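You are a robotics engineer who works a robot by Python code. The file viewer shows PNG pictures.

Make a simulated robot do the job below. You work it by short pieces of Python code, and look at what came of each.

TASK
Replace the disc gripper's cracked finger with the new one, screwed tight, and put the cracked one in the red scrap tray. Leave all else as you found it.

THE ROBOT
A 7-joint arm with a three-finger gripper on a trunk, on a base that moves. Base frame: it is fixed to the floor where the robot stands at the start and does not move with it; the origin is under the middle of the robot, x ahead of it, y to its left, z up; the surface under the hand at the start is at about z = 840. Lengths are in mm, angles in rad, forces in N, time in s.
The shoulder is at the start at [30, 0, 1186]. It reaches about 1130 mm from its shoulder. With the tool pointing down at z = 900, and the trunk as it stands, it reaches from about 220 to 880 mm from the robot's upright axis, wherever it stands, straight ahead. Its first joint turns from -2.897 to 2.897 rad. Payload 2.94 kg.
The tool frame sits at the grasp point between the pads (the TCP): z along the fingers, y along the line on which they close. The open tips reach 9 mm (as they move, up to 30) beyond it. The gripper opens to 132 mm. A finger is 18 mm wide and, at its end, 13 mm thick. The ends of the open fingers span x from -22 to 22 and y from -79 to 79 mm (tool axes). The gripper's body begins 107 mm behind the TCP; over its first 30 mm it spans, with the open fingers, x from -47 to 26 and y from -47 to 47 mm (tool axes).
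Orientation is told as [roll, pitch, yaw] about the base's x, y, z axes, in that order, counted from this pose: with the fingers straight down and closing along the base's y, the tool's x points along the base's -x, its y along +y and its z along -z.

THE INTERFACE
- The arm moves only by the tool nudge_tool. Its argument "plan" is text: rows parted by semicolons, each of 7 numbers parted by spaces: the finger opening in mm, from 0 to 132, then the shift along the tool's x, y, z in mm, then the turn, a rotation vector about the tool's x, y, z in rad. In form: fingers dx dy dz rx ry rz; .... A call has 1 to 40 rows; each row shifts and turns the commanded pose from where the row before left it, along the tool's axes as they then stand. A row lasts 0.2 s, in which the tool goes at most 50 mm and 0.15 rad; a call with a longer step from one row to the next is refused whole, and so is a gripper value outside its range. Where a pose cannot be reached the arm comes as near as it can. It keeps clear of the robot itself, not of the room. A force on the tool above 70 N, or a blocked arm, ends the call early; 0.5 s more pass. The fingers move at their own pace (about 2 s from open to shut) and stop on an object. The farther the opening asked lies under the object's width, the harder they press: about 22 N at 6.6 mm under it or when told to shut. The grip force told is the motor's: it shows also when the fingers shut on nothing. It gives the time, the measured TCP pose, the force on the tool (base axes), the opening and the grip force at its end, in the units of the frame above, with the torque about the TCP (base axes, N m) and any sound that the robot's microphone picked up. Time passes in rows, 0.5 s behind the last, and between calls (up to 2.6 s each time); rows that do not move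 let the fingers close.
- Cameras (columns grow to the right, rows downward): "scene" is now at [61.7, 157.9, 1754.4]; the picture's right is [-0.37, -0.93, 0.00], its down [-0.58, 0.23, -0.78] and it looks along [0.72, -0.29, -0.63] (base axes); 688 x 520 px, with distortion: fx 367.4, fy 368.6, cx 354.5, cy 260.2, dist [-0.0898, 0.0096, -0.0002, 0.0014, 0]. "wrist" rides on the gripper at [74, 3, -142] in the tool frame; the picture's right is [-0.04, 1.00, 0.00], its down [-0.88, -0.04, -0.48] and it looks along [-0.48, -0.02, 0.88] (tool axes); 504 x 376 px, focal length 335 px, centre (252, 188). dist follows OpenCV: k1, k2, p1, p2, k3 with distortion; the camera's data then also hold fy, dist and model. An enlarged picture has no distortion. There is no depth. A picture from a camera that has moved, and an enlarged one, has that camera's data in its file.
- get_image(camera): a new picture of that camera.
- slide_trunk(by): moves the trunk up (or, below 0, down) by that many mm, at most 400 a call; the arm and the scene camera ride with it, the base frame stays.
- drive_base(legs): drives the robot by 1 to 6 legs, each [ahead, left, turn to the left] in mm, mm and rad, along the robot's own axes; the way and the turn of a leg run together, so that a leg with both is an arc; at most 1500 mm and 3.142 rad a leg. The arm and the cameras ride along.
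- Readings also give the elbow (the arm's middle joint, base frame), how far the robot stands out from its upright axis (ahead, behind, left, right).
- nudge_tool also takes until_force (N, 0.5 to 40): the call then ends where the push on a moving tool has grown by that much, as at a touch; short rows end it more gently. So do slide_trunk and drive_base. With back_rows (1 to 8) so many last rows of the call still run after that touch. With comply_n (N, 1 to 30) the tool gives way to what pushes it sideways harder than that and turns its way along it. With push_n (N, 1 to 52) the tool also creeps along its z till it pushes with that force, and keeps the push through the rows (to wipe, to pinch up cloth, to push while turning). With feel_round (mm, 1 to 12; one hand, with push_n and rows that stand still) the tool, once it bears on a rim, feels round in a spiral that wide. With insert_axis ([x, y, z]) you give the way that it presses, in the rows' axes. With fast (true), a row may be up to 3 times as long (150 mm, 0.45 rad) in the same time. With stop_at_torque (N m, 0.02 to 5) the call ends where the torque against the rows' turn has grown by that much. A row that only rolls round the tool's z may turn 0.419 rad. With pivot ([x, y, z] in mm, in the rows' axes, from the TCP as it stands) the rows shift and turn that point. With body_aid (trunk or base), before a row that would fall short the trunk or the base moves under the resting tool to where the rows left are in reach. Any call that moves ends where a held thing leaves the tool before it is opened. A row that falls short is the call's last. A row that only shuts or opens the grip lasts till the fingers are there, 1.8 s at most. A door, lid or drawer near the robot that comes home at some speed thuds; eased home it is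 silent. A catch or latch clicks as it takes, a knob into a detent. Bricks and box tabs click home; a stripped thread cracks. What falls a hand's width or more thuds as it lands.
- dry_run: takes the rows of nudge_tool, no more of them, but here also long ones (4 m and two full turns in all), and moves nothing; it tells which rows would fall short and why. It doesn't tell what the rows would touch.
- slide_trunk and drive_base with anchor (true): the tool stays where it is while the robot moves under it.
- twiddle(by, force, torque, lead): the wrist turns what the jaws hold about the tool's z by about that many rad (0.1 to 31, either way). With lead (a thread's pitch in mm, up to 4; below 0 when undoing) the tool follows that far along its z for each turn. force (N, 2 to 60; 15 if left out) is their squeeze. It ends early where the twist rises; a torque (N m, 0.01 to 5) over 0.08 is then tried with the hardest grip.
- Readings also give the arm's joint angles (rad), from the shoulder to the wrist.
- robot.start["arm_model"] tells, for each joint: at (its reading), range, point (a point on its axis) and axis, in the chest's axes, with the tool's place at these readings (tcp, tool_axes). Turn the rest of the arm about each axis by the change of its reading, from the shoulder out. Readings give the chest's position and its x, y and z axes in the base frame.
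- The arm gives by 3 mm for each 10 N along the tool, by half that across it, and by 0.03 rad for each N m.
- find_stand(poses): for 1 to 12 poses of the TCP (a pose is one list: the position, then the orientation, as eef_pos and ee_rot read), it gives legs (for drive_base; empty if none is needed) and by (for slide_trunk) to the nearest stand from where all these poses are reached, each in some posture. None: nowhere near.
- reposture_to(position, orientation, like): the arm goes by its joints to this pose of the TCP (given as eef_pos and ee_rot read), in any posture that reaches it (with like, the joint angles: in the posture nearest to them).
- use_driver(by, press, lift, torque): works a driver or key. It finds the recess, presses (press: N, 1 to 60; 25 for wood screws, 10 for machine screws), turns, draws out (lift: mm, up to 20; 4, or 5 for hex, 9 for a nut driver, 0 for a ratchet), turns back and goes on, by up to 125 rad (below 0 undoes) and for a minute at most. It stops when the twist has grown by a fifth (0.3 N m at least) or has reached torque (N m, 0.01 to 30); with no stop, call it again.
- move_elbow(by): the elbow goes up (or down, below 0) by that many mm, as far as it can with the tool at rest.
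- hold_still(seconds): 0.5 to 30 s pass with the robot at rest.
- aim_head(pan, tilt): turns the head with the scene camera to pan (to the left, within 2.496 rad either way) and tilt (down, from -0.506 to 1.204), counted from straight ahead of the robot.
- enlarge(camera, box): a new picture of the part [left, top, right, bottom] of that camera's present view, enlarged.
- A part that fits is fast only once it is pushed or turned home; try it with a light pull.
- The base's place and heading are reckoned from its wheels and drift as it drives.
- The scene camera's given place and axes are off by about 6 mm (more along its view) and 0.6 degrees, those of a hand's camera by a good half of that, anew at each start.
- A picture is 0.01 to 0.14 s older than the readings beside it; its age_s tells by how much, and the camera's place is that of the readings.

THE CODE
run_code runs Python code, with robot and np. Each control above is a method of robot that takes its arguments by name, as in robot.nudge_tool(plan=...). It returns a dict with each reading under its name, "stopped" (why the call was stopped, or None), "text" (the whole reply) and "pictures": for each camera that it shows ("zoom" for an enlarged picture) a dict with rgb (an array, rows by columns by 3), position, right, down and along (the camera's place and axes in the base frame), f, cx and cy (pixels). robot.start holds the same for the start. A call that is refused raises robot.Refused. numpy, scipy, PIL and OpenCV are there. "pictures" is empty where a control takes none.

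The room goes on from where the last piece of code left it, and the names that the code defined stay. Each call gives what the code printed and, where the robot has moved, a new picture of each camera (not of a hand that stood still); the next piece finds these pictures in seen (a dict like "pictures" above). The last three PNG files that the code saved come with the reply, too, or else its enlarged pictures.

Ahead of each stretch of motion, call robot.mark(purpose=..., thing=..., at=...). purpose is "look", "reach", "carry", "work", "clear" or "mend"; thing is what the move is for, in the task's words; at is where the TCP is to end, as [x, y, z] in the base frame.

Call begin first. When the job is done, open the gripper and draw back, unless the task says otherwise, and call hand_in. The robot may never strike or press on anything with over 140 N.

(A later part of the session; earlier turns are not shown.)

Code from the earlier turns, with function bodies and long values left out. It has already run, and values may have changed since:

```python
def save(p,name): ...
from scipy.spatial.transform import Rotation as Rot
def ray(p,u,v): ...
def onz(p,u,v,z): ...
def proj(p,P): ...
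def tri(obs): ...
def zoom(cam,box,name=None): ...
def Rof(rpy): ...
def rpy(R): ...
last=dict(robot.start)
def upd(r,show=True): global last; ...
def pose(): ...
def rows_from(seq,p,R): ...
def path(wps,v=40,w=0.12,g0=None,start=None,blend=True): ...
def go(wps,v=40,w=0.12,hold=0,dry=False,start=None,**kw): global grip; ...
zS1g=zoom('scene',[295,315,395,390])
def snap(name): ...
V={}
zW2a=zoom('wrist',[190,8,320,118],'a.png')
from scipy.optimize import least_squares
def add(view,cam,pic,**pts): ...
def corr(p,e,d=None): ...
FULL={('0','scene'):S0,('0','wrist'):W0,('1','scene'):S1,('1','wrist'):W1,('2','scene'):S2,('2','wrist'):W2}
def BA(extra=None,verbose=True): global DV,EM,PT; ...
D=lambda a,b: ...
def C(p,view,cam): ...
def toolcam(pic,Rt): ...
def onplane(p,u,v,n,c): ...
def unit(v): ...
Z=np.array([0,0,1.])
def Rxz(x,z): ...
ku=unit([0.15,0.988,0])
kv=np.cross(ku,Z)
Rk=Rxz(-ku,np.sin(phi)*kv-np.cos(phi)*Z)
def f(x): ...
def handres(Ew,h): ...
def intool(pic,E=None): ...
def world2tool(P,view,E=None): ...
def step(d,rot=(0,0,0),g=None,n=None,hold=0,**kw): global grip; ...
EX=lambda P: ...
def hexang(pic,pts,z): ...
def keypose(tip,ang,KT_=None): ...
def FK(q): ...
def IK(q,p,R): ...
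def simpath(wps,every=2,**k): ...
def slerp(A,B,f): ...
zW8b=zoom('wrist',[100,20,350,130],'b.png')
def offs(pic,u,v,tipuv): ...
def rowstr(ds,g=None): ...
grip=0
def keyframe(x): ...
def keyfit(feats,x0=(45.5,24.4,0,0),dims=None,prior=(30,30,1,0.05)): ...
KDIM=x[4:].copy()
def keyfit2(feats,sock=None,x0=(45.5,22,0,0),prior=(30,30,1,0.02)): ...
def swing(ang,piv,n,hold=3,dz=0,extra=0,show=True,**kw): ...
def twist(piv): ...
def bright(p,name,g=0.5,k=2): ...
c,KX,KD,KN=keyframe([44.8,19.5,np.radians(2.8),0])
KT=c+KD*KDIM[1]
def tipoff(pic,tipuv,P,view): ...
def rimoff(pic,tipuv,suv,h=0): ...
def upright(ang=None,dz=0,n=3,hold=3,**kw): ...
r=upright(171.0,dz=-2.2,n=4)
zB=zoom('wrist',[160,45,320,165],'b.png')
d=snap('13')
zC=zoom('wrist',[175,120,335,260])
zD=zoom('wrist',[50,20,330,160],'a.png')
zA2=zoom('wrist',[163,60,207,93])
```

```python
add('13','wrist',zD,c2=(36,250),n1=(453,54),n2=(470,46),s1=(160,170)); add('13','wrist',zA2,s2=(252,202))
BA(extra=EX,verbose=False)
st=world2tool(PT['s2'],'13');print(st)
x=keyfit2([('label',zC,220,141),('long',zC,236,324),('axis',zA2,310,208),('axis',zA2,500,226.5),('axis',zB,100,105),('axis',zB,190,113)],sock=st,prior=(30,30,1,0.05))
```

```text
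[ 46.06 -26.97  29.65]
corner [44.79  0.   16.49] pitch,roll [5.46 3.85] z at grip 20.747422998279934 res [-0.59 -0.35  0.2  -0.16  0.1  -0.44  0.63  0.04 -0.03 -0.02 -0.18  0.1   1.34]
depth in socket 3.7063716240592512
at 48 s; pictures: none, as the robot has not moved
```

```python
def swing(ang,piv,n,hold=2,dz=0,**kw):
    p,R=pose();up=R.T@Z;seq=[];wt=np.ones(n)
    if n>=4: wt[0]=wt[-1]=0.5
    for f in np.cumsum(wt)/wt.sum():
        Q=Rot.from_rotvec(up*ang*f).as_matrix();seq.append((grip,piv-Q@piv+up*dz*f,Q))
    seq+=[seq[-1]]*hold
    r=robot.nudge_tool(plan=rows_from(seq,np.zeros(3),np.eye(3)),**kw);upd(r);twist(piv);return r
piv=st+KD*2
def tw():
    p,R=pose();F=np.array(last.get('mean force',last['contact_force']));return (np.array(last['moment'])+np.cross(-R@piv/1000,F))[2]
for i in range(4):
    r=swing(0.035,piv,1,dz=0.6 if i==0 else 0)
    if tw()<-0.6: break
zB=zoom('wrist',[160,45,320,165],'b.png')
```

```text
t 48.3 pos [605.6, -2.3, 949.6] rot [1.05, -0.018, 2.975] F [-2.0, 0.5, 5.7] M [-0.07, -0.12, -0.04] w 5.2 gf 20.7 stop None
   F tool(radial,normal,down) [-1.89 -0.93 -4.37] twist about screw -0.05 couple -0.04 azimuth 170.5
t 49.2 pos [605.7, -2.9, 951.7] rot [1.053, -0.023, 3.009] F [-3.2, 2.6, 4.5] M [-0.04, -0.11, -0.03] w 5.2 gf 20.5 stop None
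   F tool(radial,normal,down) [-2.15 -0.2  -4.7 ] twist about screw -0.01 couple -0.03 azimuth 172.4
t 49.9 pos [604.9, -5.0, 950.2] rot [1.056, -0.019, 3.043] F [-2.6, 1.1, 5.8] M [-0.11, -0.16, 0.0] w 5.2 gf 20.9 stop None
   F tool(radial,normal,down) [-1.21 -0.66 -5.51] twist about screw -0.01 couple 0.00 azimuth 174.4
t 50.6 pos [602.9, -7.3, 950.2] rot [1.048, -0.021, 3.085] F [-2.3, 2.5, 4.3] M [-0.05, -0.14, 0.06] w 5.2 gf 20.6 stop None
   F tool(radial,normal,down) [-1.36 -1.54 -4.34] twist about screw 0.01 couple 0.06 azimuth 176.8
at 51 s; pictures: scene, wrist, b.png
```

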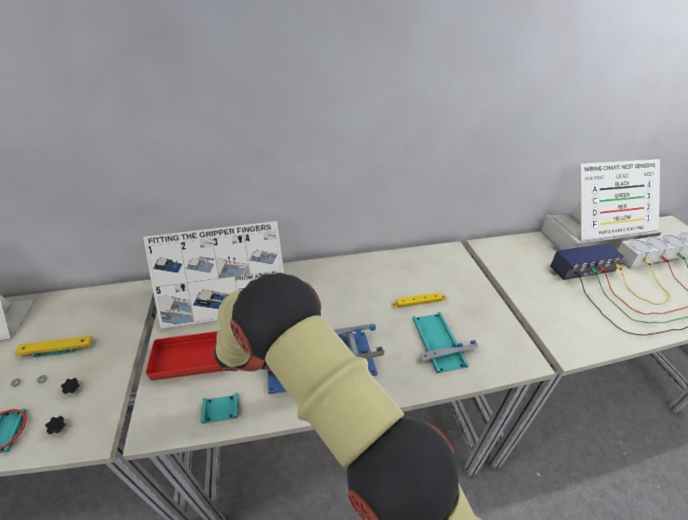

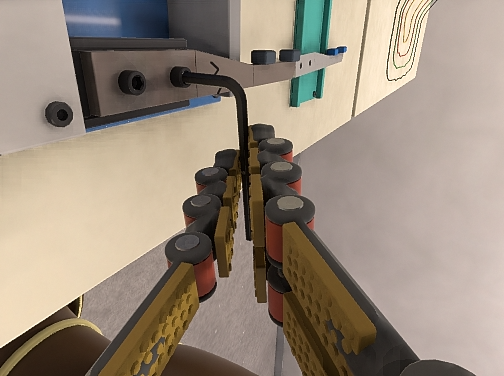

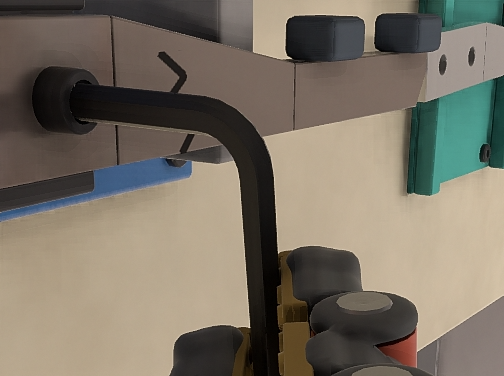

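```python
r=swing(0.36,piv,6,dz=0.5)
if abs(tw())<0.12:
    p,R=pose()
    r=upd(robot.nudge_tool(plan=rows_from([(0,p+Z*h,R) for h in (2,6,12,18)],p,R)))
    d=snap('14');FULL[('14','wrist')]=d['wrist']
    zA=zoom('wrist',[140,55,220,115],'a.png')
    zB=zoom('wrist',[160,45,320,165],'b.png')
    zC=zoom('wrist',[175,120,335,260]);bright(zC,'c.png',k=1)
```

```text
t 52.4 pos [602.2, -24.8, 950.1] rot [1.047, -0.021, -2.838] F [-1.1, 1.0, 3.5] M [0.05, -0.14, 0.04] w 5.2 gf 21.0 stop None
   F tool(radial,normal,down) [-0.42 -1.   -3.5 ] twist about screw 0.00 couple 0.04 azimuth 197.4
t 53.5 pos [600.5, -24.9, 967.6] rot [1.047, -0.026, -2.84] F [-0.4, 0.3, 0.1] M [0.0, 0.0, 0.03] w 5.2 gf 20.9 stop None
14 cam in tool [  74.27    4.53 -143.23]
at 54 s; pictures: scene, wrist, a.png, b.png, c.png
```

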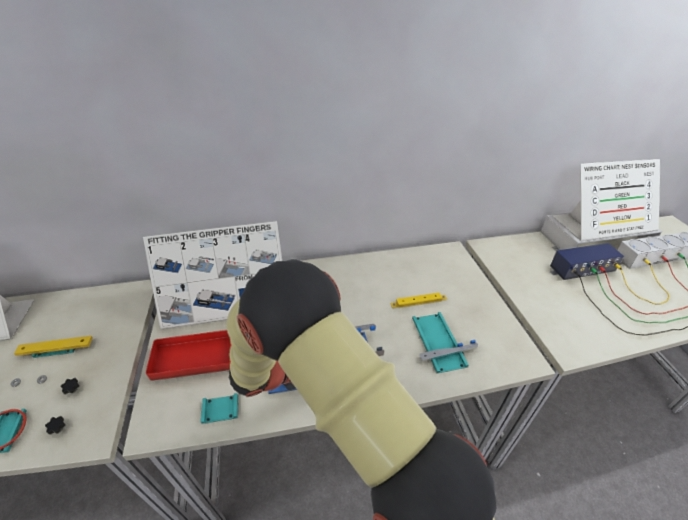

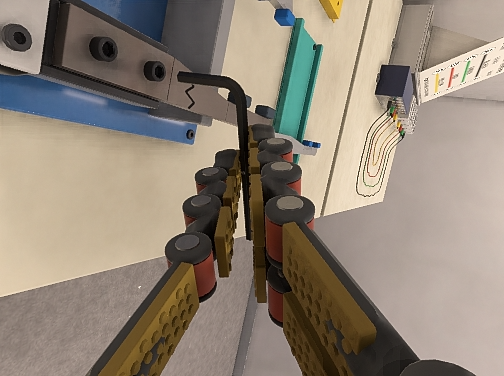

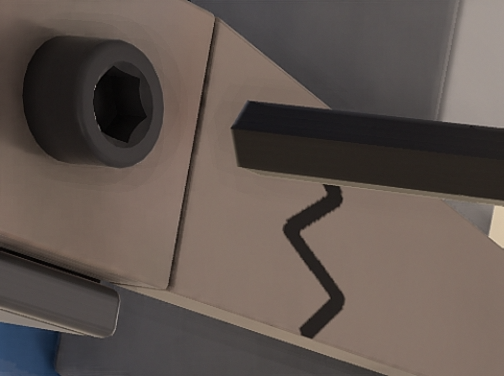

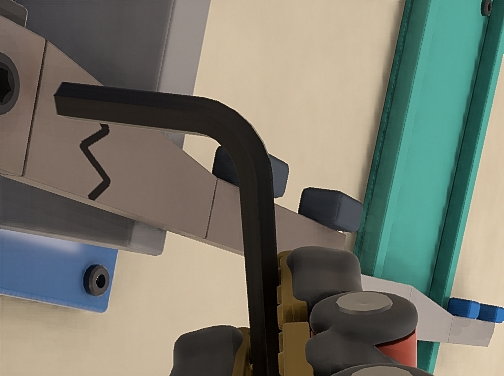

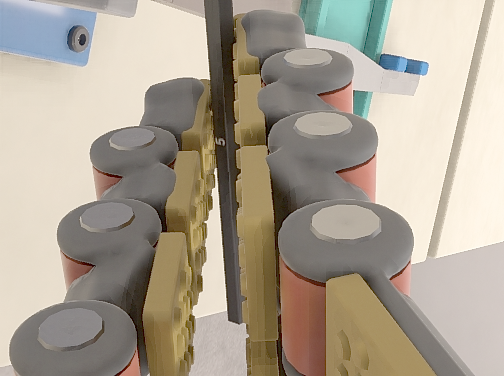

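```python
x=keyfit2([('label',zC,220,142),('long',zC,236,323),('tip',zA,253,142),('axis',zA,500,167),('axis',zB,190,113)],prior=(30,30,1,0.1),x0=(45,17,0.09,0.05))
print(hexang(C(zA,'14','wrist'),[(114,66),(139,79),(147,117),(128,144),(101,130),(94,92)],PT['s2'][2]))
P_KEYGRIP=np.array([623.4,309.5,874.2])
p,R=pose()
Rp=Rk@Rot.from_rotvec([0,-0.04,0]).as_matrix()
pp=P_KEYGRIP+Rk@[0,0,24]-Rp@[0,0,24]
wps=[(p+[3,30,22],slerp(R,Rp,0.08),0),([618,200,985],slerp(R,Rp,0.6),0),(pp+[0,-10,45],slerp(R,Rp,0.95),0),(pp+[0,0,14],Rp,0)]
simpath(wps,every=4)
robot.mark(purpose='carry',thing='hex key',at=pp.tolist())
r=go(wps);print(r['joint angles'])
d=snap('15');FULL[('15','wrist')]=d['wrist']
zB=zoom('wrist',[160,45,320,165],'b.png')
```

```text
corner [44.32  0.   17.94] pitch,roll [5.06 3.55] z at grip 21.845356693237814 res [-0.31 -1.67  0.83 -0.13 -0.74 -0.14  1.94 -0.02  0.03 -0.    0.12]
(array([648.4 , -19.88, 914.42]), np.float64(19.543276679372735), np.float64(2.9993108428907433))
0 [-0.38  0.54  0.47  1.67 -1.23  1.13 -2.08] e0.000 tcp [601. -19. 972.] wrist [ 538.  202. 1109.] elbow [ 334.  122. 1461.]
4 [-0.42  0.53  0.4   1.58 -0.93  1.11 -1.93] e0.000 tcp [607.  51. 989.] wrist [ 570.  244. 1170.] elbow [ 318.  131. 1479.]
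8 [-0.46  0.51  0.38  1.52 -0.69  1.02 -1.67] e0.000 tcp [612. 125. 987.] wrist [ 582.  272. 1209.] elbow [ 307.  138. 1489.]
12 [-0.49  0.46  0.4   1.51 -0.54  0.86 -1.32] e0.000 tcp [618. 200. 985.] wrist [ 570.  293. 1232.] elbow [ 291.  143. 1499.]
16 [-0.53  0.42  0.51  1.53 -0.59  0.57 -0.8 ] e0.000 tcp [621. 256. 948.] wrist [ 536.  300. 1198.] elbow [ 283.  151. 1491.]
20 [-0.6   0.33  0.83  1.38 -1.04  0.36  0.08] e0.000 tcp [623. 306. 897.] wrist [ 493.  317. 1131.] elbow [ 272.  167. 1449.]
21 [-0.6   0.31  0.89  1.34 -1.1   0.36  0.18] e0.000 tcp [623. 309. 888.] wrist [ 489.  318. 1120.] elbow [ 271.  168. 1439.]
t 58.6 pos [623.7, 308.1, 890.2] rot [-0.526, -0.036, 1.441] F [1.2, -0.3, -0.3] M [-0.04, -0.04, 0.03] w 5.2 gf 20.1 stop None
[-0.606, 0.278, 0.923, 1.342, -1.103, 0.358, 0.18]
15 cam in tool [  73.53    3.81 -142.73]
at 59 s; pictures: scene, wrist, b.png
```

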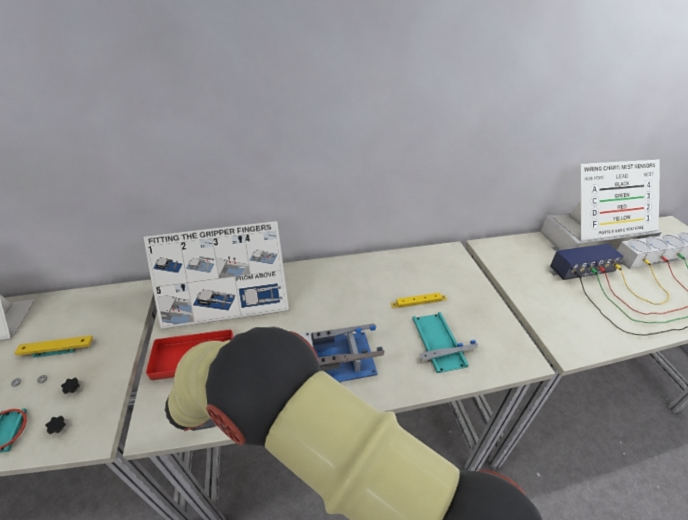

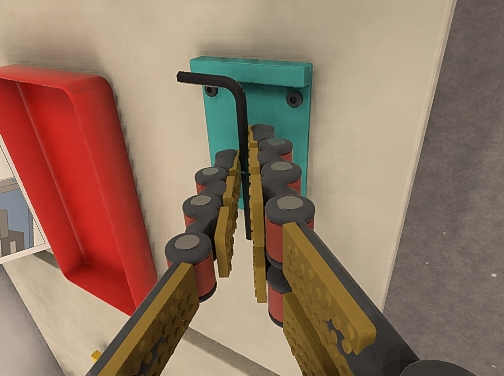

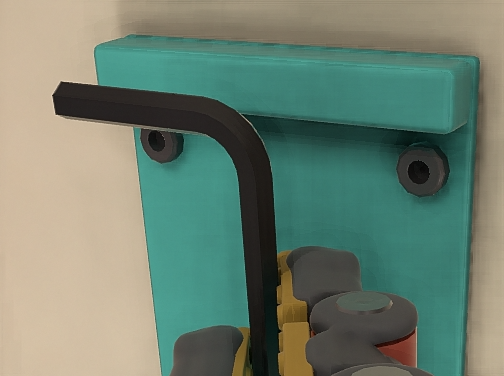

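```python
add('15','wrist',zB,k2=(157,141),k3=(418,172))
BA(extra=EX,verbose=False)
def tool2world(Pt,view):
    c=C(FULL[(view,'wrist')],view,'wrist');M=np.array([c['right'],c['down'],c['along']]).T
    t=intool(c);q=np.array([t['right'],t['down'],t['along']])@(np.array(Pt,float)-t['position']);return c['position']+M@q
c,X,Dn,N=keyframe(x)
K5=PT['k5']-2.5*Z;print(K5,PT['k3'])
rel=lambda P:np.array([ku,kv,Z])@(P-K5)
for n,P in dict(corner=c,tip=c+Dn*KDIM[1],long=c-X*KDIM[0],fingerP=[22,2.6+11,28],fingerM=[-22,2.6+11,28]).items(): print(n,rel(tool2world(P,'15')))
print('k3',rel(PT['k3']),'k4',rel(PT['k4']))
a=C(zB,'15','wrist');print('rail',[rel(onz(a,u,v,K5[2]-2.5)) for u,v in [(96,47),(101,86),(450,70),(450,131)]])
```

```text
[630.47 307.08 855.46] [614.03 280.13 846.48]
corner [-43.29   0.43  21.18]
tip [-43.96  34.1   23.24]
long [49.53  2.53 17.15]
fingerP [-20.61  -6.82   6.42]
fingerM [23.35 -7.76  7.88]
k3 [-29.11 -12.21  -8.98] k4 [ 28.34 -11.84  -9.19]
rail [array([-47.19,  48.13,  -2.5 ]), array([-40.44,  48.16,  -2.5 ]), array([-47.11, -20.03,  -2.5 ]), array([-38.12, -20.34,  -2.5 ])]
at 59 s; pictures: none, as the robot has not moved
```

```python
p,R=pose()
def wrows(ds,g=None):
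    p,R=pose();return rowstr([R.T@np.array(d,float) for d in ds],g)
r=upd(robot.nudge_tool(plan=wrows([-1.2*ku-6*Z,-5*Z,-3*Z]+[-1.2*Z]*6),until_force=3.5))
d=snap('16');FULL[('16','wrist')]=d['wrist']
zB=zoom('wrist',[160,45,320,165],'b.png')
```

```text
t 60.9 pos [624.2, 309.4, 873.4] rot [-0.526, -0.037, 1.44] F [0.6, 0.1, 0.7] M [0.03, -0.03, 0.03] w 5.2 gf 20.6 stop stopped in row 9: the force on the tool changed by as much as was asked; the commanded pose now lies on the row's line, as far along as the tool got
16 cam in tool [  74.32    1.3  -141.05]
at 61 s; pictures: scene, wrist, b.png
```

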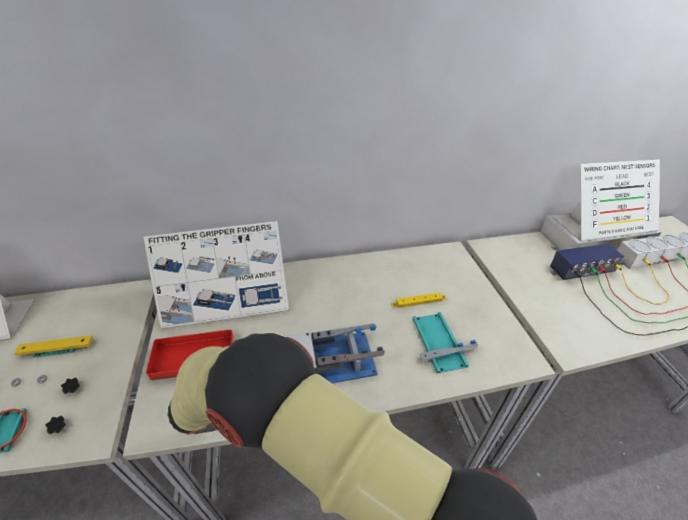

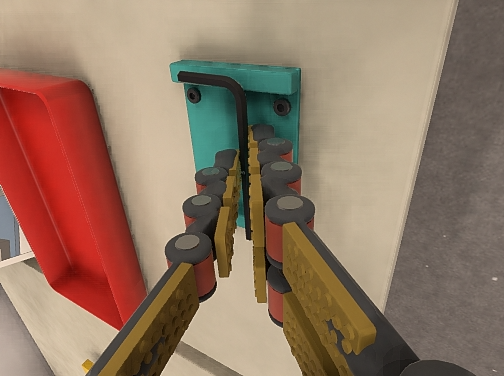

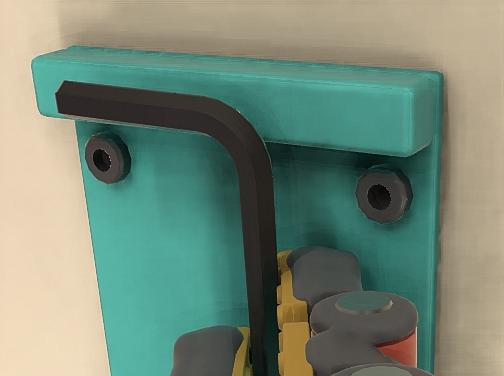

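```python
robot.mark(purpose='clear',thing='hex key',at=(pose()[0]-pose()[1][:,2]*35).tolist())
r=upd(robot.nudge_tool(plan='10 0 0 0 0 0 0; 10 0 0 0 0 0 0; 10 0 0.5 -2 0 0 0; 10 0 0.5 -5 0 0 0; 12 0 0 -12 0 0 0; 12 0 0 -16 0 0 0'));grip=12
d=snap('17');FULL[('17','wrist')]=d['wrist']
zB=zoom('wrist',[165,30,325,150],'b.png')
```

```text
t 63.4 pos [606.7, 309.1, 901.8] rot [-0.524, -0.035, 1.442] F [-0.4, -0.1, -0.4] M [0.01, 0.01, 0.01] w 11.8 gf 0.1 stop None
17 cam in tool [  72.55    2.89 -141.2 ]
at 63 s; pictures: scene, wrist, b.png
```

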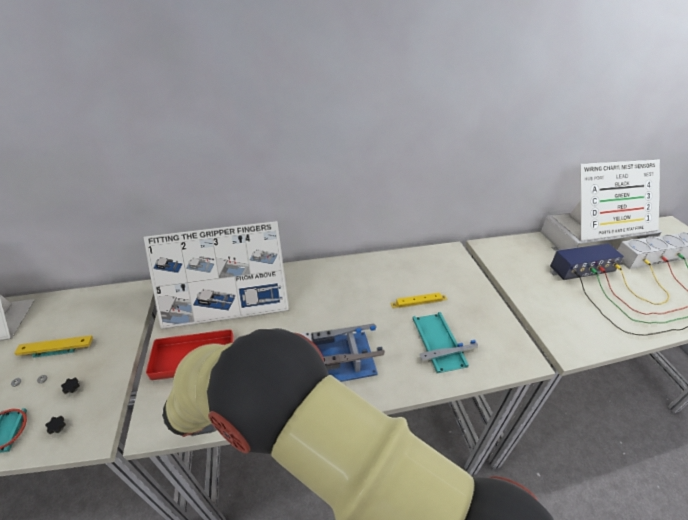

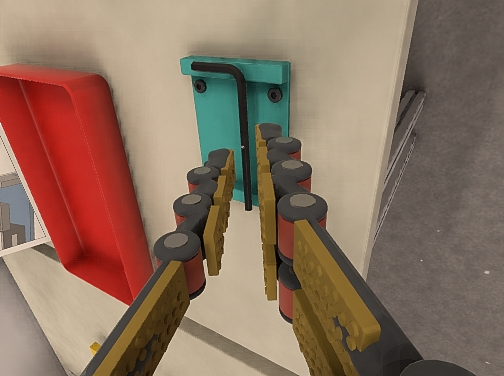

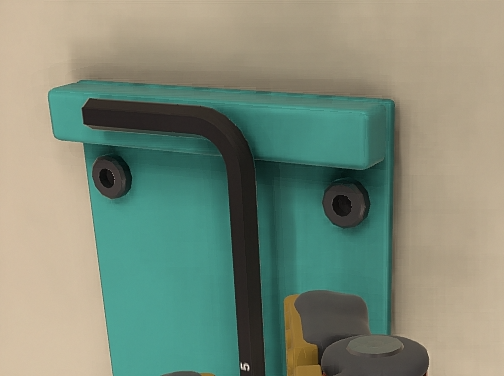

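```python
p,R=pose()
Rv=lambda deg:Rof([0,0,np.radians(deg)])
tgt=np.array([PT['s2'][0],PT['s2'][1],958.])
wps=[([618,230,965],slerp(R,Rv(72),0.35),17),([642,40,982],slerp(R,Rv(72),0.92),17),(tgt+[0,0,8],Rv(72),17),(tgt,Rv(72),17)]
robot.mark(purpose='reach',thing='outer screw of the cracked finger',at=(tgt-[0,0,20]).tolist())
r=go(wps);print(r['joint angles'],r['text'].split('\n')[8])
d=snap('18');FULL[('18','wrist')]=d['wrist']
zA=zoom('wrist',[190,100,310,190],'a.png')
zS=zoom('scene',[290,320,380,390],'b.png')
```

```text
t 66.2 pos [647.7, -18.7, 957.4] rot [0.0, -0.003, 1.259] F [-0.7, -0.2, -0.3] M [-0.02, 0.02, 0.02] w 16.8 gf 0.0 stop None
[0.035, 0.475, 0.374, 1.536, 0.007, 0.75, -1.299] elbow: [327.2, -9.8, 1502.2]
18 cam in tool [  72.66    2.18 -143.32]
at 66 s; pictures: scene, wrist, a.png, b.png
```

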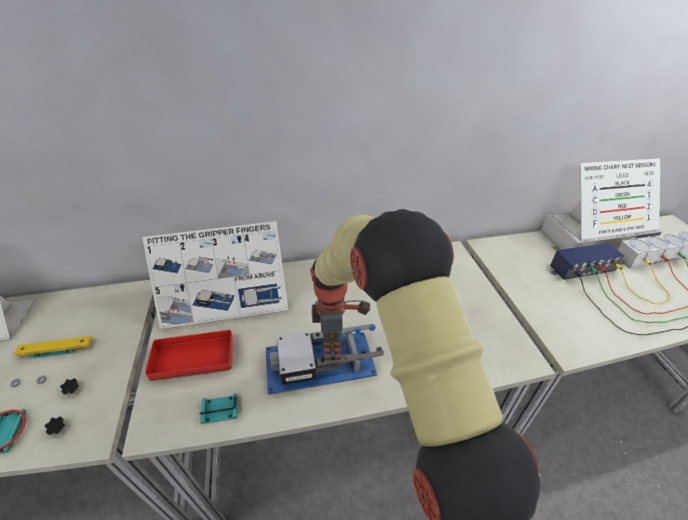

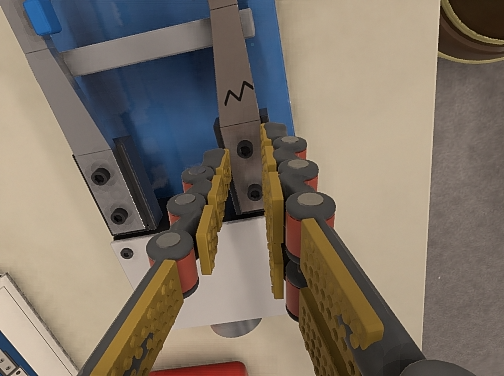

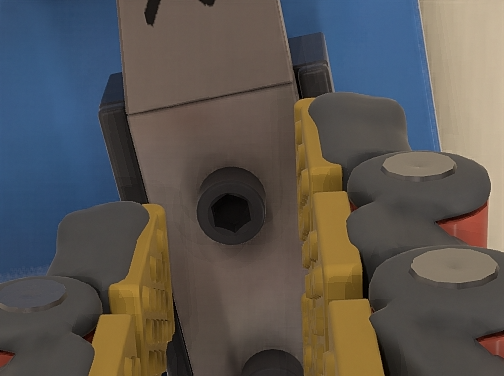

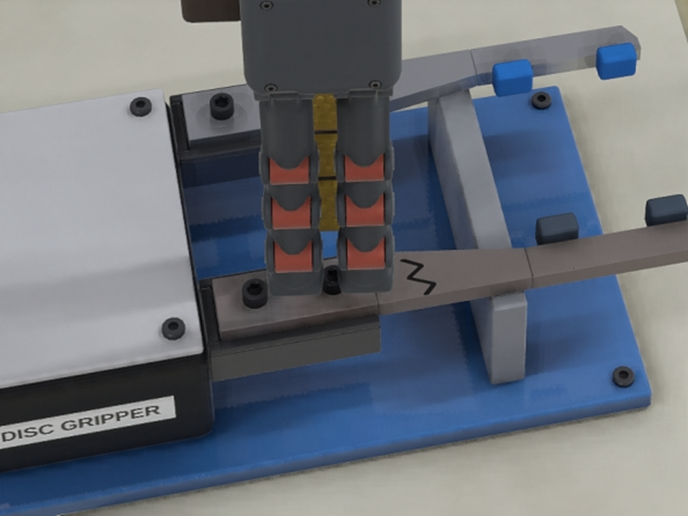

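```python
zB=zoom('wrist',[70,140,290,280],'a.png')
W=V['18']['wrist']
add('18','wrist',zA,s2=(231,211)); add('18','scene',zS,s1=(255,287),f1=(222,101),c2=(173,326),c3=(141,104),p1=(623,375))
```

```text
at 66 s; pictures: a.png
```

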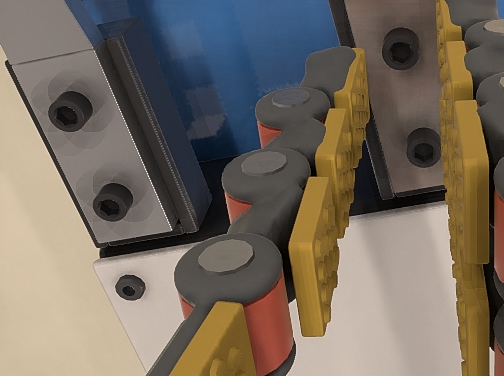

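```python
add('18','wrist',zB,f2=(66,115),f1=(109,207),c3=(129,289),s1=(424,154))
BA(extra=EX,verbose=False);print(EM['wrist'][:3],np.degrees(EM['wrist'][3:]),DV[('18','wrist')])
for n in ('s1','s2','c2','c3'): print(n,PT[n],world2tool(PT[n],'18'))
# cover corners and finger top
print('cover far corner',tri([(C(zB,'18','wrist'),93,261),(C(zS,'18','scene'),163,89),(C(zS1g,'1','scene'),102,118)]))
print('cover near corner',tri([(C(zW2a,'2','wrist'),402,257),(C(zS,'18','scene'),203,352),(C(zW8b,'8','wrist'),72,247)]))
print('finger joint line inner',tri([(C(zW2a,'2','wrist'),103,91),(C(zA,'18','wrist'),127,113),(C(zW8b,'8','wrist'),219,98)]))
print('finger joint line outer',tri([(C(zW2a,'2','wrist'),190,11),(C(zA,'18','wrist'),291,83)]))
t=intool(zA);print(onplane(t,162,205,[1,0,0],9),onplane(t,295,99,[1,0,0],22))
```

```text
[ 4.67 -0.99  1.29] [ 0.27 -0.37 -0.05] [-0.03 -0.89 -1.66 -0.    0.    0.  ]
s1 [654.03   9.63 914.45] [-28.68   3.7   45.36]
s2 [649.49 -20.   914.29] [ 0.92 -1.09 45.49]
c2 [651.21  42.56 910.15] [-59.14  16.49  49.74]
c3 [757.76  25.66 910.3 ] [-75.8  -90.1   49.14]
cover far corner (array([765.42,  14.4 , 906.49]), [0.18, 0.1, 0.28])
cover near corner (array([639.99,  34.48, 905.95]), [0.36, 0.61, 0.56])
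finger joint line inner (array([658.62, -36.48, 908.55]), [0.13, 0.17, 0.13])
finger joint line outer (array([635.53, -32.61, 908.55]), [0.28, 0.28])
[ 9.   -8.84 28.32] [22.    8.47 28.56]
at 66 s; pictures: none, as the robot has not moved
```

```python
r=upd(robot.nudge_tool(plan=rowstr([[0.9,-1.8,6],[0,0,8],[0,0,5]]+[[0,0,1.0]]*7+[[0,0,-0.8]]),until_force=3.0,back_rows=1))
d=snap('19');FULL[('19','wrist')]=d['wrist']
zA=zoom('wrist',[190,100,310,190],'a.png')
zS=zoom('scene',[310,335,360,375],'b.png')
```

```text
t 68.9 pos [648.9, -21.8, 937.2] rot [-0.002, -0.003, 1.259] F [-0.2, -0.1, 0.2] M [0.02, 0.01, -0.01] w 16.8 gf 0.1 stop None
19 cam in tool [  73.81    1.21 -142.52]
at 69 s; pictures: scene, wrist, a.png, b.png
```

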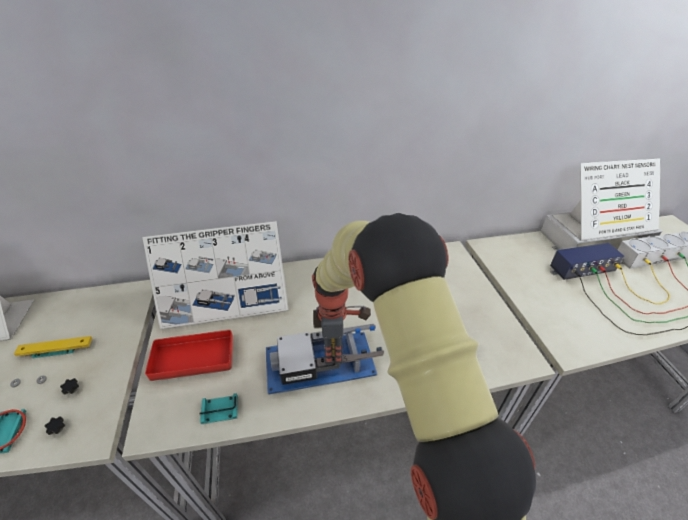

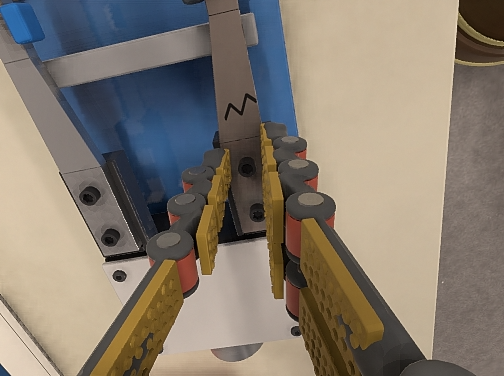

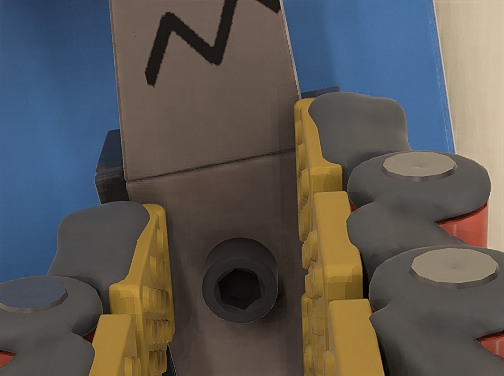

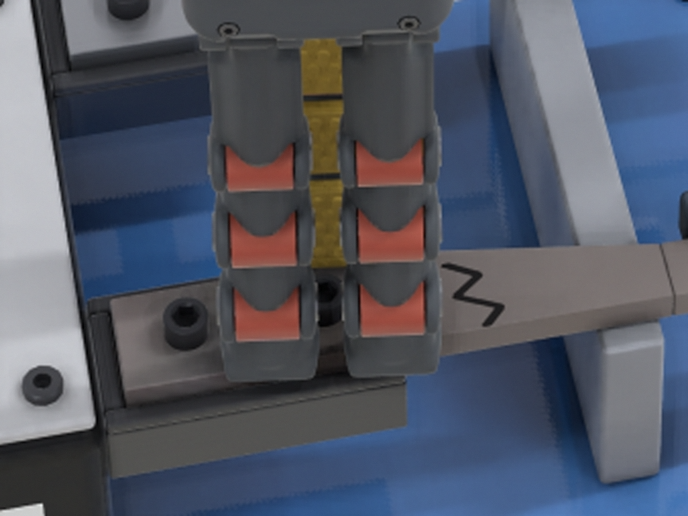

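```python
print(r['text'])
zB=zoom('wrist',[70,160,310,350],'a.png')
```

```text
time_s: 68.9
eef_pos: [648.9, -21.8, 937.2]
ee_rot: [-0.002, -0.003, 1.259]
contact_force: [-0.2, -0.1, 0.2]
moment: [0.02, 0.01, -0.01]
grip_width: 16.8
grasp_force: 0.1
joint angles: [0.038, 0.501, 0.387, 1.527, 0.005, 0.717, -1.3]
elbow: [337.0, -11.5, 1490.8]
joints allow a turn about the tool's z of: [4.189, -1.571]
a touch in row 8; it went on from row 11
trunk travel left (down, up): [-250.0, 290.0]
robot x, y, heading: [-1.0, -0.2, -0.001]
stands out: [702.0, 270.0, 275.0, 270.0]
chest position: [7.1, 0.4, 1185.4]
chest axes: [[1.0, 0.0, -0.0055], [0.0, 1.0, -0.0007], [0.0055, 0.0007, 1.0]]
head pan, tilt: [-0.382, 0.675]
at 69 s; pictures: a.png
```

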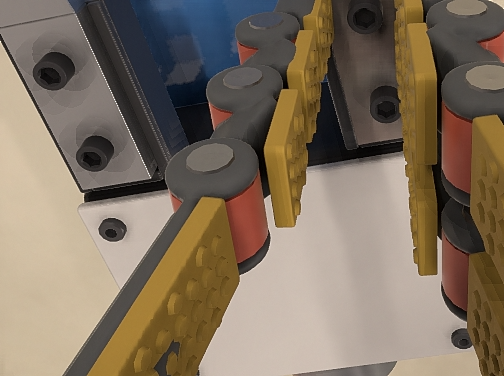

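```python
add('19','wrist',zA,s2=(239,289)); add('19','wrist',zB,f2=(50,74),f1=(92,158),c3=(110,231),s1=(386,110),c1=(461,340))
BA(extra=EX,verbose=False);print(world2tool(PT['s2'],'19'),world2tool(PT['s1'],'19'))
robot.mark(purpose='work',thing='outer screw of the cracked finger',at=last['eef_pos'])
r=step([0,0,0],g=0,n=1,hold=3);print(r.get('mean force'))
zA=zoom('wrist',[200,115,290,183],'a.png')
zS=zoom('scene',[310,335,360,375],'b.png')
```

```text
[-1.87  0.39 25.63] [-31.49   5.06  25.45]
t 70.4 pos [651.0, -20.4, 938.0] rot [-0.003, -0.006, 1.255] F [3.4, 2.5, -0.2] M [0.06, -0.07, -0.02] w 5.1 gf 20.7 stop None
[2.07, 1.61, 0.07]
at 70 s; pictures: scene, wrist, a.png, b.png
```

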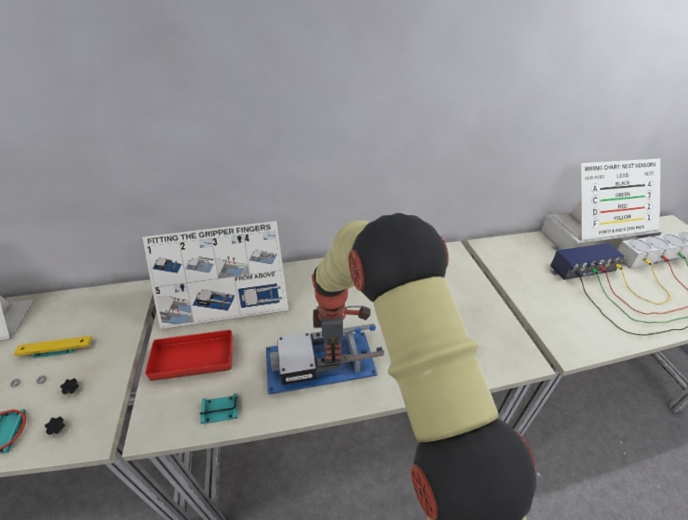

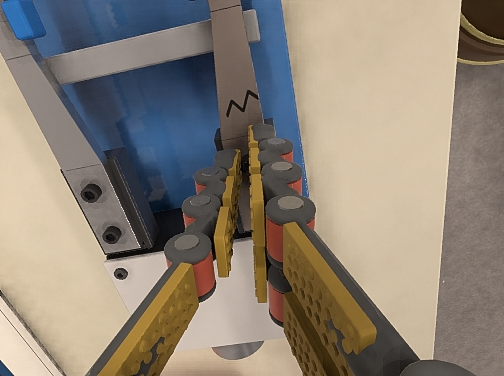

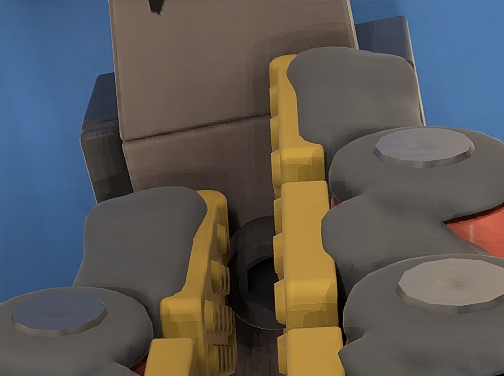

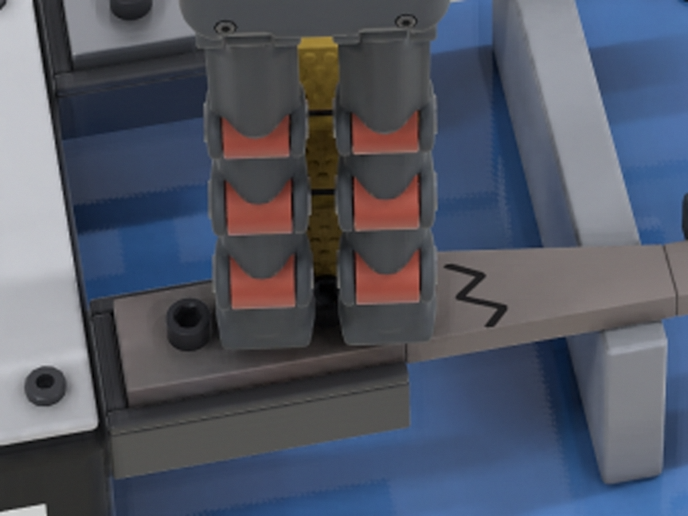

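```python
PV=[0,2.8,28]
def turnrows(g,ang,dz=0,n=5):
    wt=np.ones(n);wt[0]=wt[-1]=0.55;wt/=wt.sum()
    return ['%.1f 0 0 %.3f 0 0 %.4f'%(g,dz*w,ang*w) for w in wt]
still=lambda g,n=1:['%.1f 0 0 0 0 0 0'%g]*n
def FT():
    p,R=pose();F=np.array(last.get('mean force',last['contact_force']));print('   F tool',R.T@F,'yaw %.1f'%np.degrees(last['ee_rot'][2]),'Mz',last['moment'][2])
r=upd(robot.nudge_tool(plan=';'.join(turnrows(0,-1.55,-0.25)+still(0,3)),pivot=PV));FT()
zA=zoom('wrist',[200,115,290,183],'a.png')
zS=zoom('scene',[310,335,360,375],'b.png')
```

```text
t 72.1 pos [649.0, -19.8, 937.8] rot [0.0, 0.011, 2.802] F [5.2, -2.1, 0.1] M [-0.05, -0.13, 0.0] w 5.1 gf 20.6 stop None
   F tool [5.2  0.14 0.15] yaw 160.5 Mz 0.0
at 72 s; pictures: scene, wrist, a.png, b.png
```

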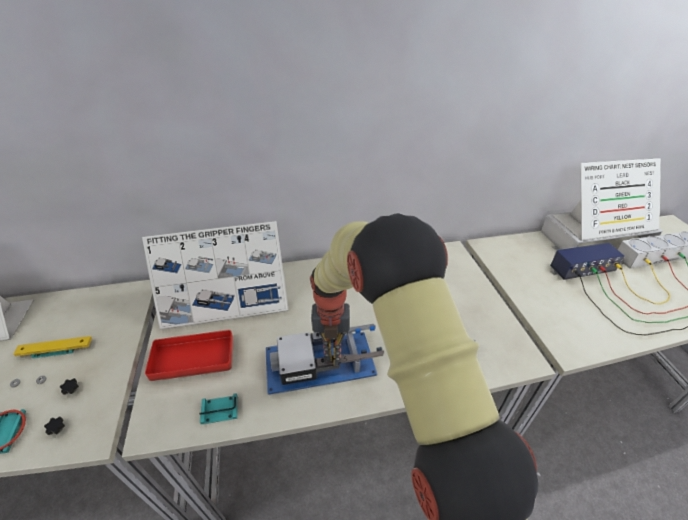

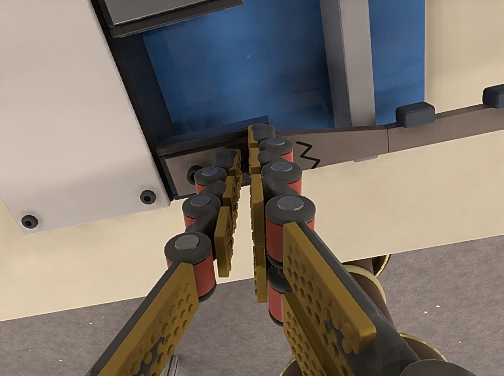

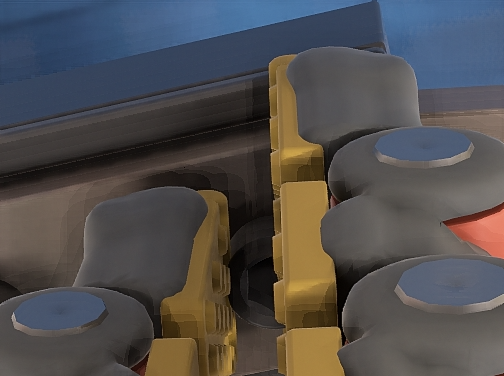

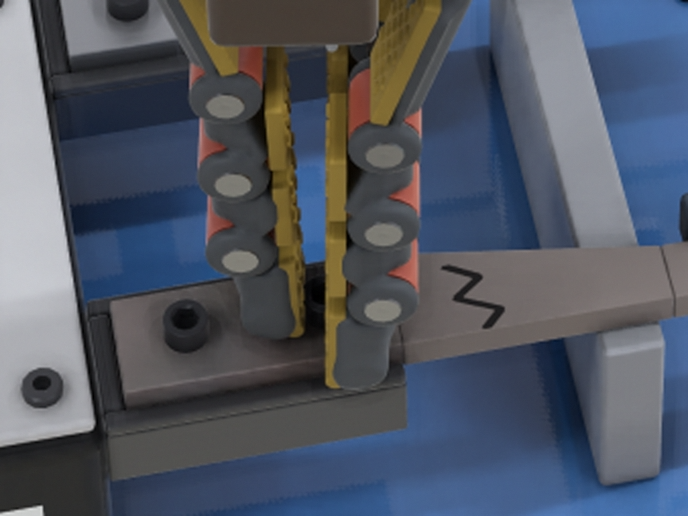

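```python
def strokes(n,ang,lead=1.0,first=None,opening=16,hold=3,pv=None,**kw):
    """n strokes from the end of the last one: open, go back, shut, turn by ang about the tool's z"""
    rows=[]
    for i in range(n):
        back=turnrows(opening,-ang)
        if i==0 and first is not None: back=first
        rows+=still(opening)+back+still(0)+turnrows(0,ang,lead*ang/2/np.pi)
    r=upd(robot.nudge_tool(plan=';'.join(rows+still(0,hold)),pivot=PV if pv is None else pv,**kw));FT();return r
def backrows(g,ang,shift):
    """go back by ang while shifting by a vector given in the tool's axes at the start"""
    wt=np.ones(5);wt[0]=wt[-1]=0.55;wt/=wt.sum();a=0;rows=[]
    for w in wt:
        d=Rot.from_rotvec([0,0,-a]).apply(np.array(shift,float)*w);rows.append('%.1f %.3f %.3f %.3f 0 0 %.4f'%(g,*d,ang*w));a+=ang*w
    return rows
r=strokes(3,-1.62,first=backrows(16,1.62,[1.8,0,0]))
zS=zoom('scene',[310,335,360,375],'b.png')
zA=zoom('wrist',[200,115,290,183],'a.png')
```

```text
t 86.0 pos [649.3, -19.9, 938.3] rot [-0.003, -0.001, 2.802] F [0.3, -2.0, -2.1] M [-0.07, -0.01, 0.0] w 5.1 gf 20.9 stop None
   F tool [-0.55  1.05  0.41] yaw 160.5 Mz 0.0
at 86 s; pictures: scene, wrist, b.png, a.png
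```

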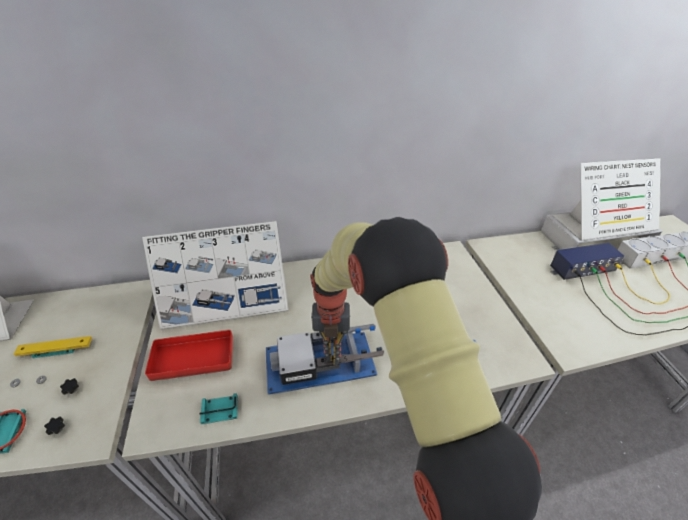

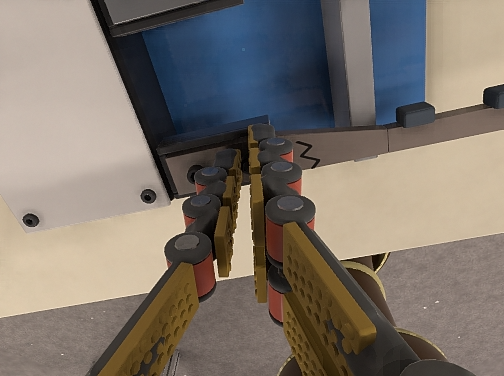

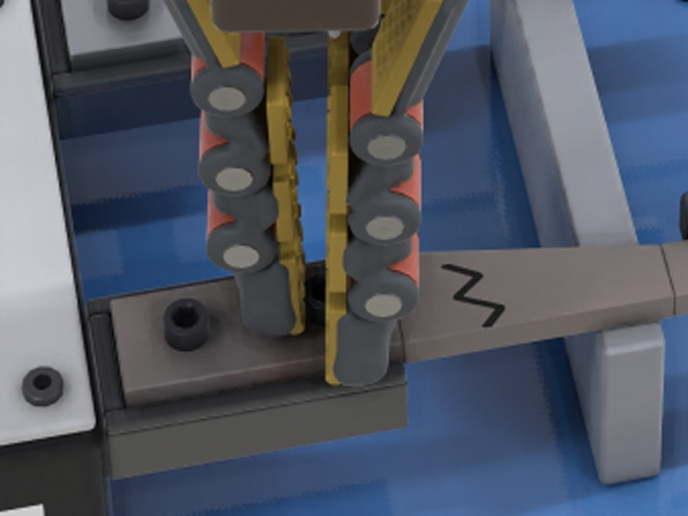

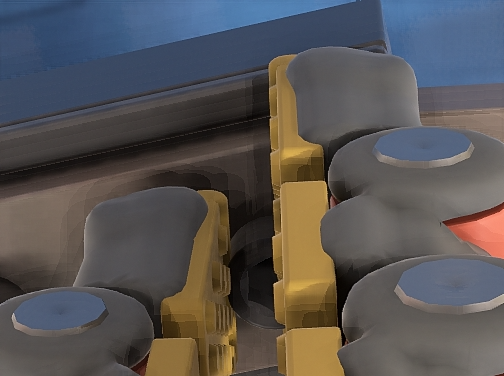

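```python
r=strokes(3,-1.62,lead=0.3)
r=strokes(3,-1.62,lead=0.5)
zS=zoom('scene',[310,335,360,375],'b.png')
zA=zoom('wrist',[200,115,290,183],'a.png')
```

```text
t 94.1 pos [652.2, -21.5, 940.4] rot [-0.002, 0.001, 1.659] F [0.6, 0.4, 0.0] M [-0.02, -0.03, -0.01] w 0.0 gf 18.2 stop stopped in row 23: the held thing left the tool; the commanded pose is now the measured one
   F tool [-0.35 -0.63  0.  ] yaw 95.1 Mz -0.01
t 105.2 pos [648.4, -24.2, 940.3] rot [-0.002, 0.0, 0.048] F [-0.5, 0.1, 1.6] M [0.0, 0.0, 0.0] w 0.0 gf 18.1 stop stopped in row 33: the held thing left the tool; the commanded pose is now the measured one
   F tool [ 0.49  0.12 -1.6 ] yaw 2.8 Mz 0.0
at 105 s; pictures: scene, wrist, b.png, a.png
```

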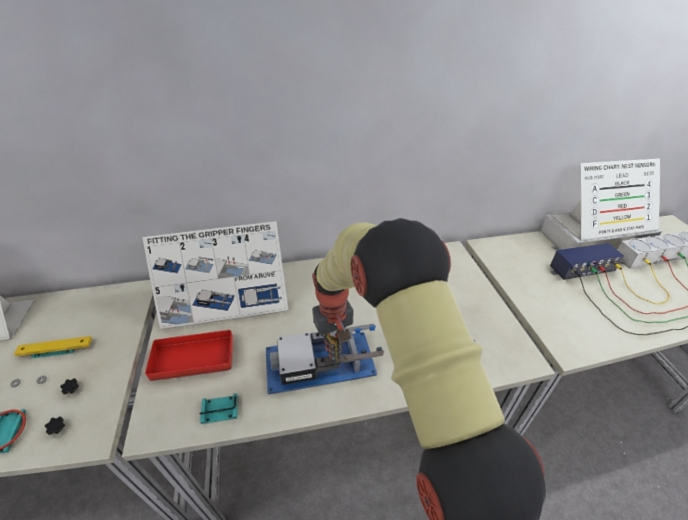

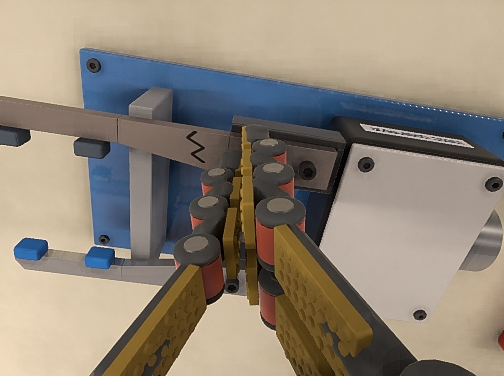

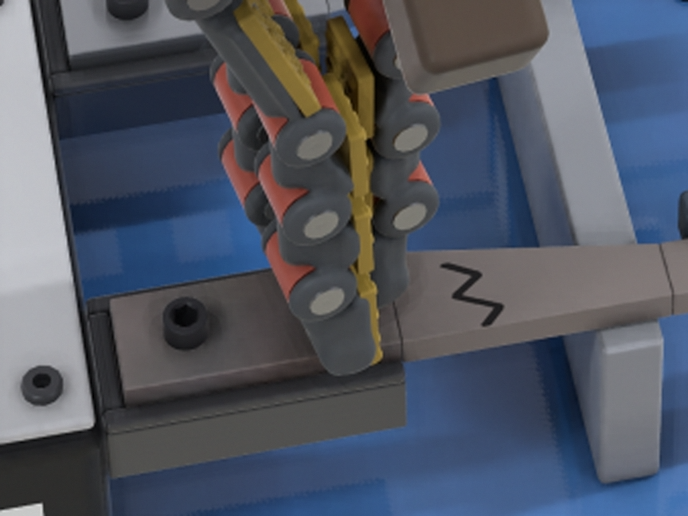

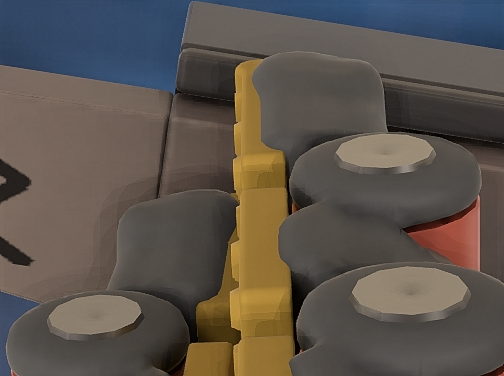

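```python
robot.mark(purpose='mend',thing='outer screw of the cracked finger',at=[649,-20,948])
p,R=pose()
sc=p+R@[0,5.0,0]
Q=Rv(70);q=sc-Q@[0,2.0,0]+[0,0,9]
seq=[(16,p,R),(16,p+[0,0,4],R),(16,p+[0,0,9],R)]
s2_,_,_=path([(q,Q,16)],w=0.14,start=(p+[0,0,9],R))
r=upd(robot.nudge_tool(plan=rows_from(seq+s2_,p,R)));grip=16
d=snap('20');FULL[('20','wrist')]=d['wrist']
zA=zoom('wrist',[190,110,310,225],'a.png')
zS=zoom('scene',[310,335,360,375],'b.png')
zB=zoom('wrist',[70,140,290,300],'c.png')
```

```text
t 109.6 pos [649.5, -21.5, 948.6] rot [0.0, -0.005, 1.223] F [0.5, -0.3, 0.5] M [-0.01, 0.0, 0.02] w 16.3 gf 0.0 stop None
20 cam in tool [  72.92    1.81 -141.87]
at 110 s; pictures: scene, wrist, a.png, b.png, c.png
```

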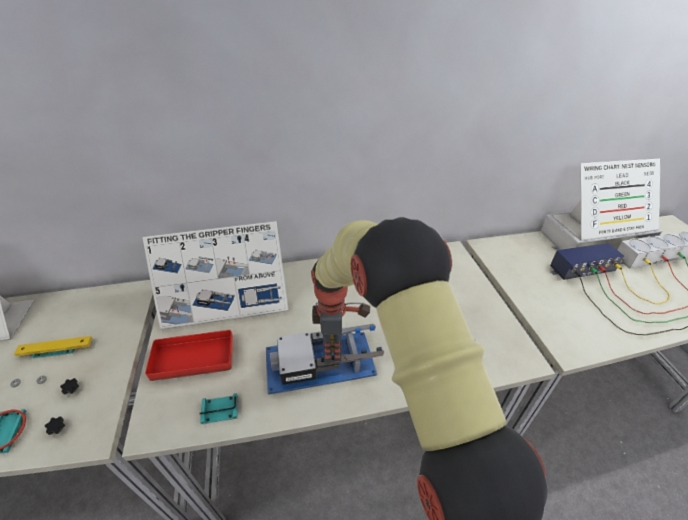

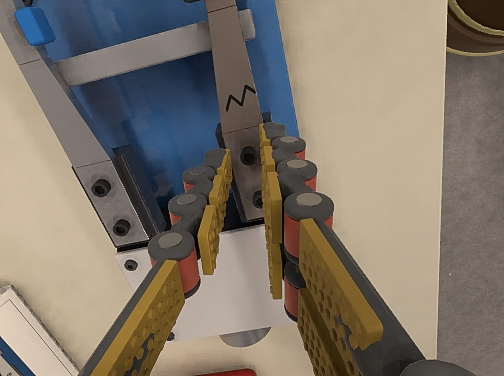

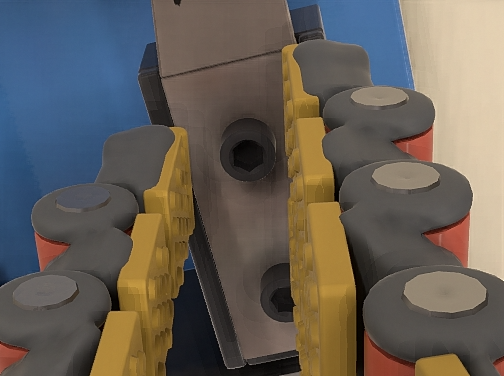

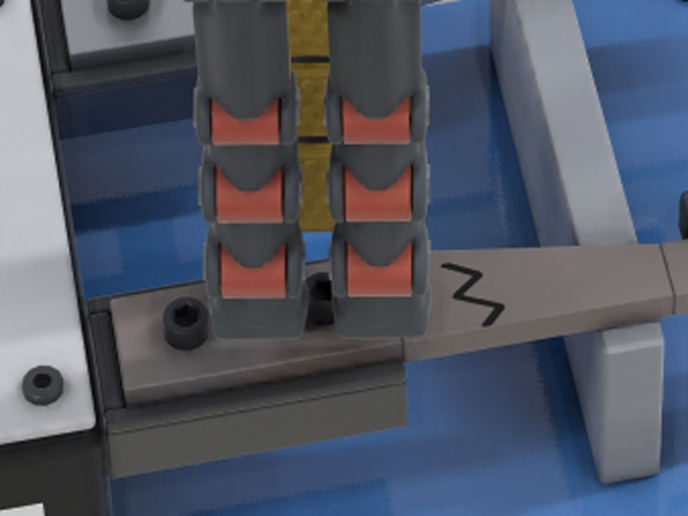

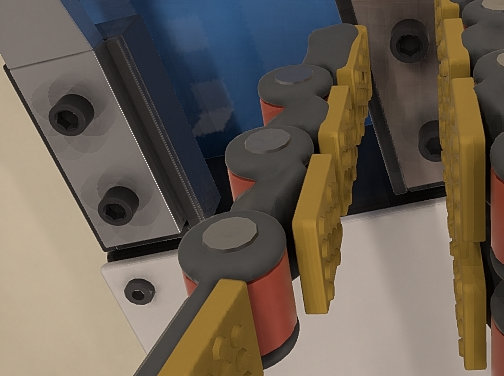

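```python
def locate(view,obs,cam='wrist',show=False):
    """pose correction of one view from known points: obs = [(name or xyz, picture, u, v)]"""
    def res(d):
        r=[]
        for n,p,u,v in obs:
            P=PT[n] if isinstance(n,str) else n
            r+=list((proj(corr(p,EM[cam],d),P)-[u,v])/max(0.8,p['f']/2000))
        return r+list(d/[1.2,1.2,1.2,.002,.002,.002])
    s=least_squares(res,np.zeros(6),x_scale=[1,1,1,.002,.002,.002]);DV[(view,cam)]=s.x
    print('view',view,s.x[:3],np.degrees(s.x[3:]),'res',s.fun[:-6])
def height_on_axis(pic,u,v,P):
    o,d=ray(pic,u,v);t=((P[:2]-o[:2])@d[:2])/(d[:2]@d[:2]);X=o+d*t;return X[2]-P[2],np.linalg.norm(X[:2]-P[:2])
locate('20',[('f2',zB,67,120),('f1',zB,115,211),('c3',zB,138,293),('s1',zA,285,300)])
h,e=height_on_axis(C(zA,'20','wrist'),247,155,PT['s2']);print('rise',h,e,world2tool(PT['s2']+[0,0,h],'20'))
```

```text
view 20 [-0.32  0.55  0.94] [ 0.06  0.02 -0.07] res [ 0.21 -1.07  0.11  0.23 -0.38  0.29  0.06  0.51]
rise -0.002862414822516257 0.24340663611199603 [-0.14  0.88 37.61]
at 110 s; pictures: none, as the robot has not moved
```

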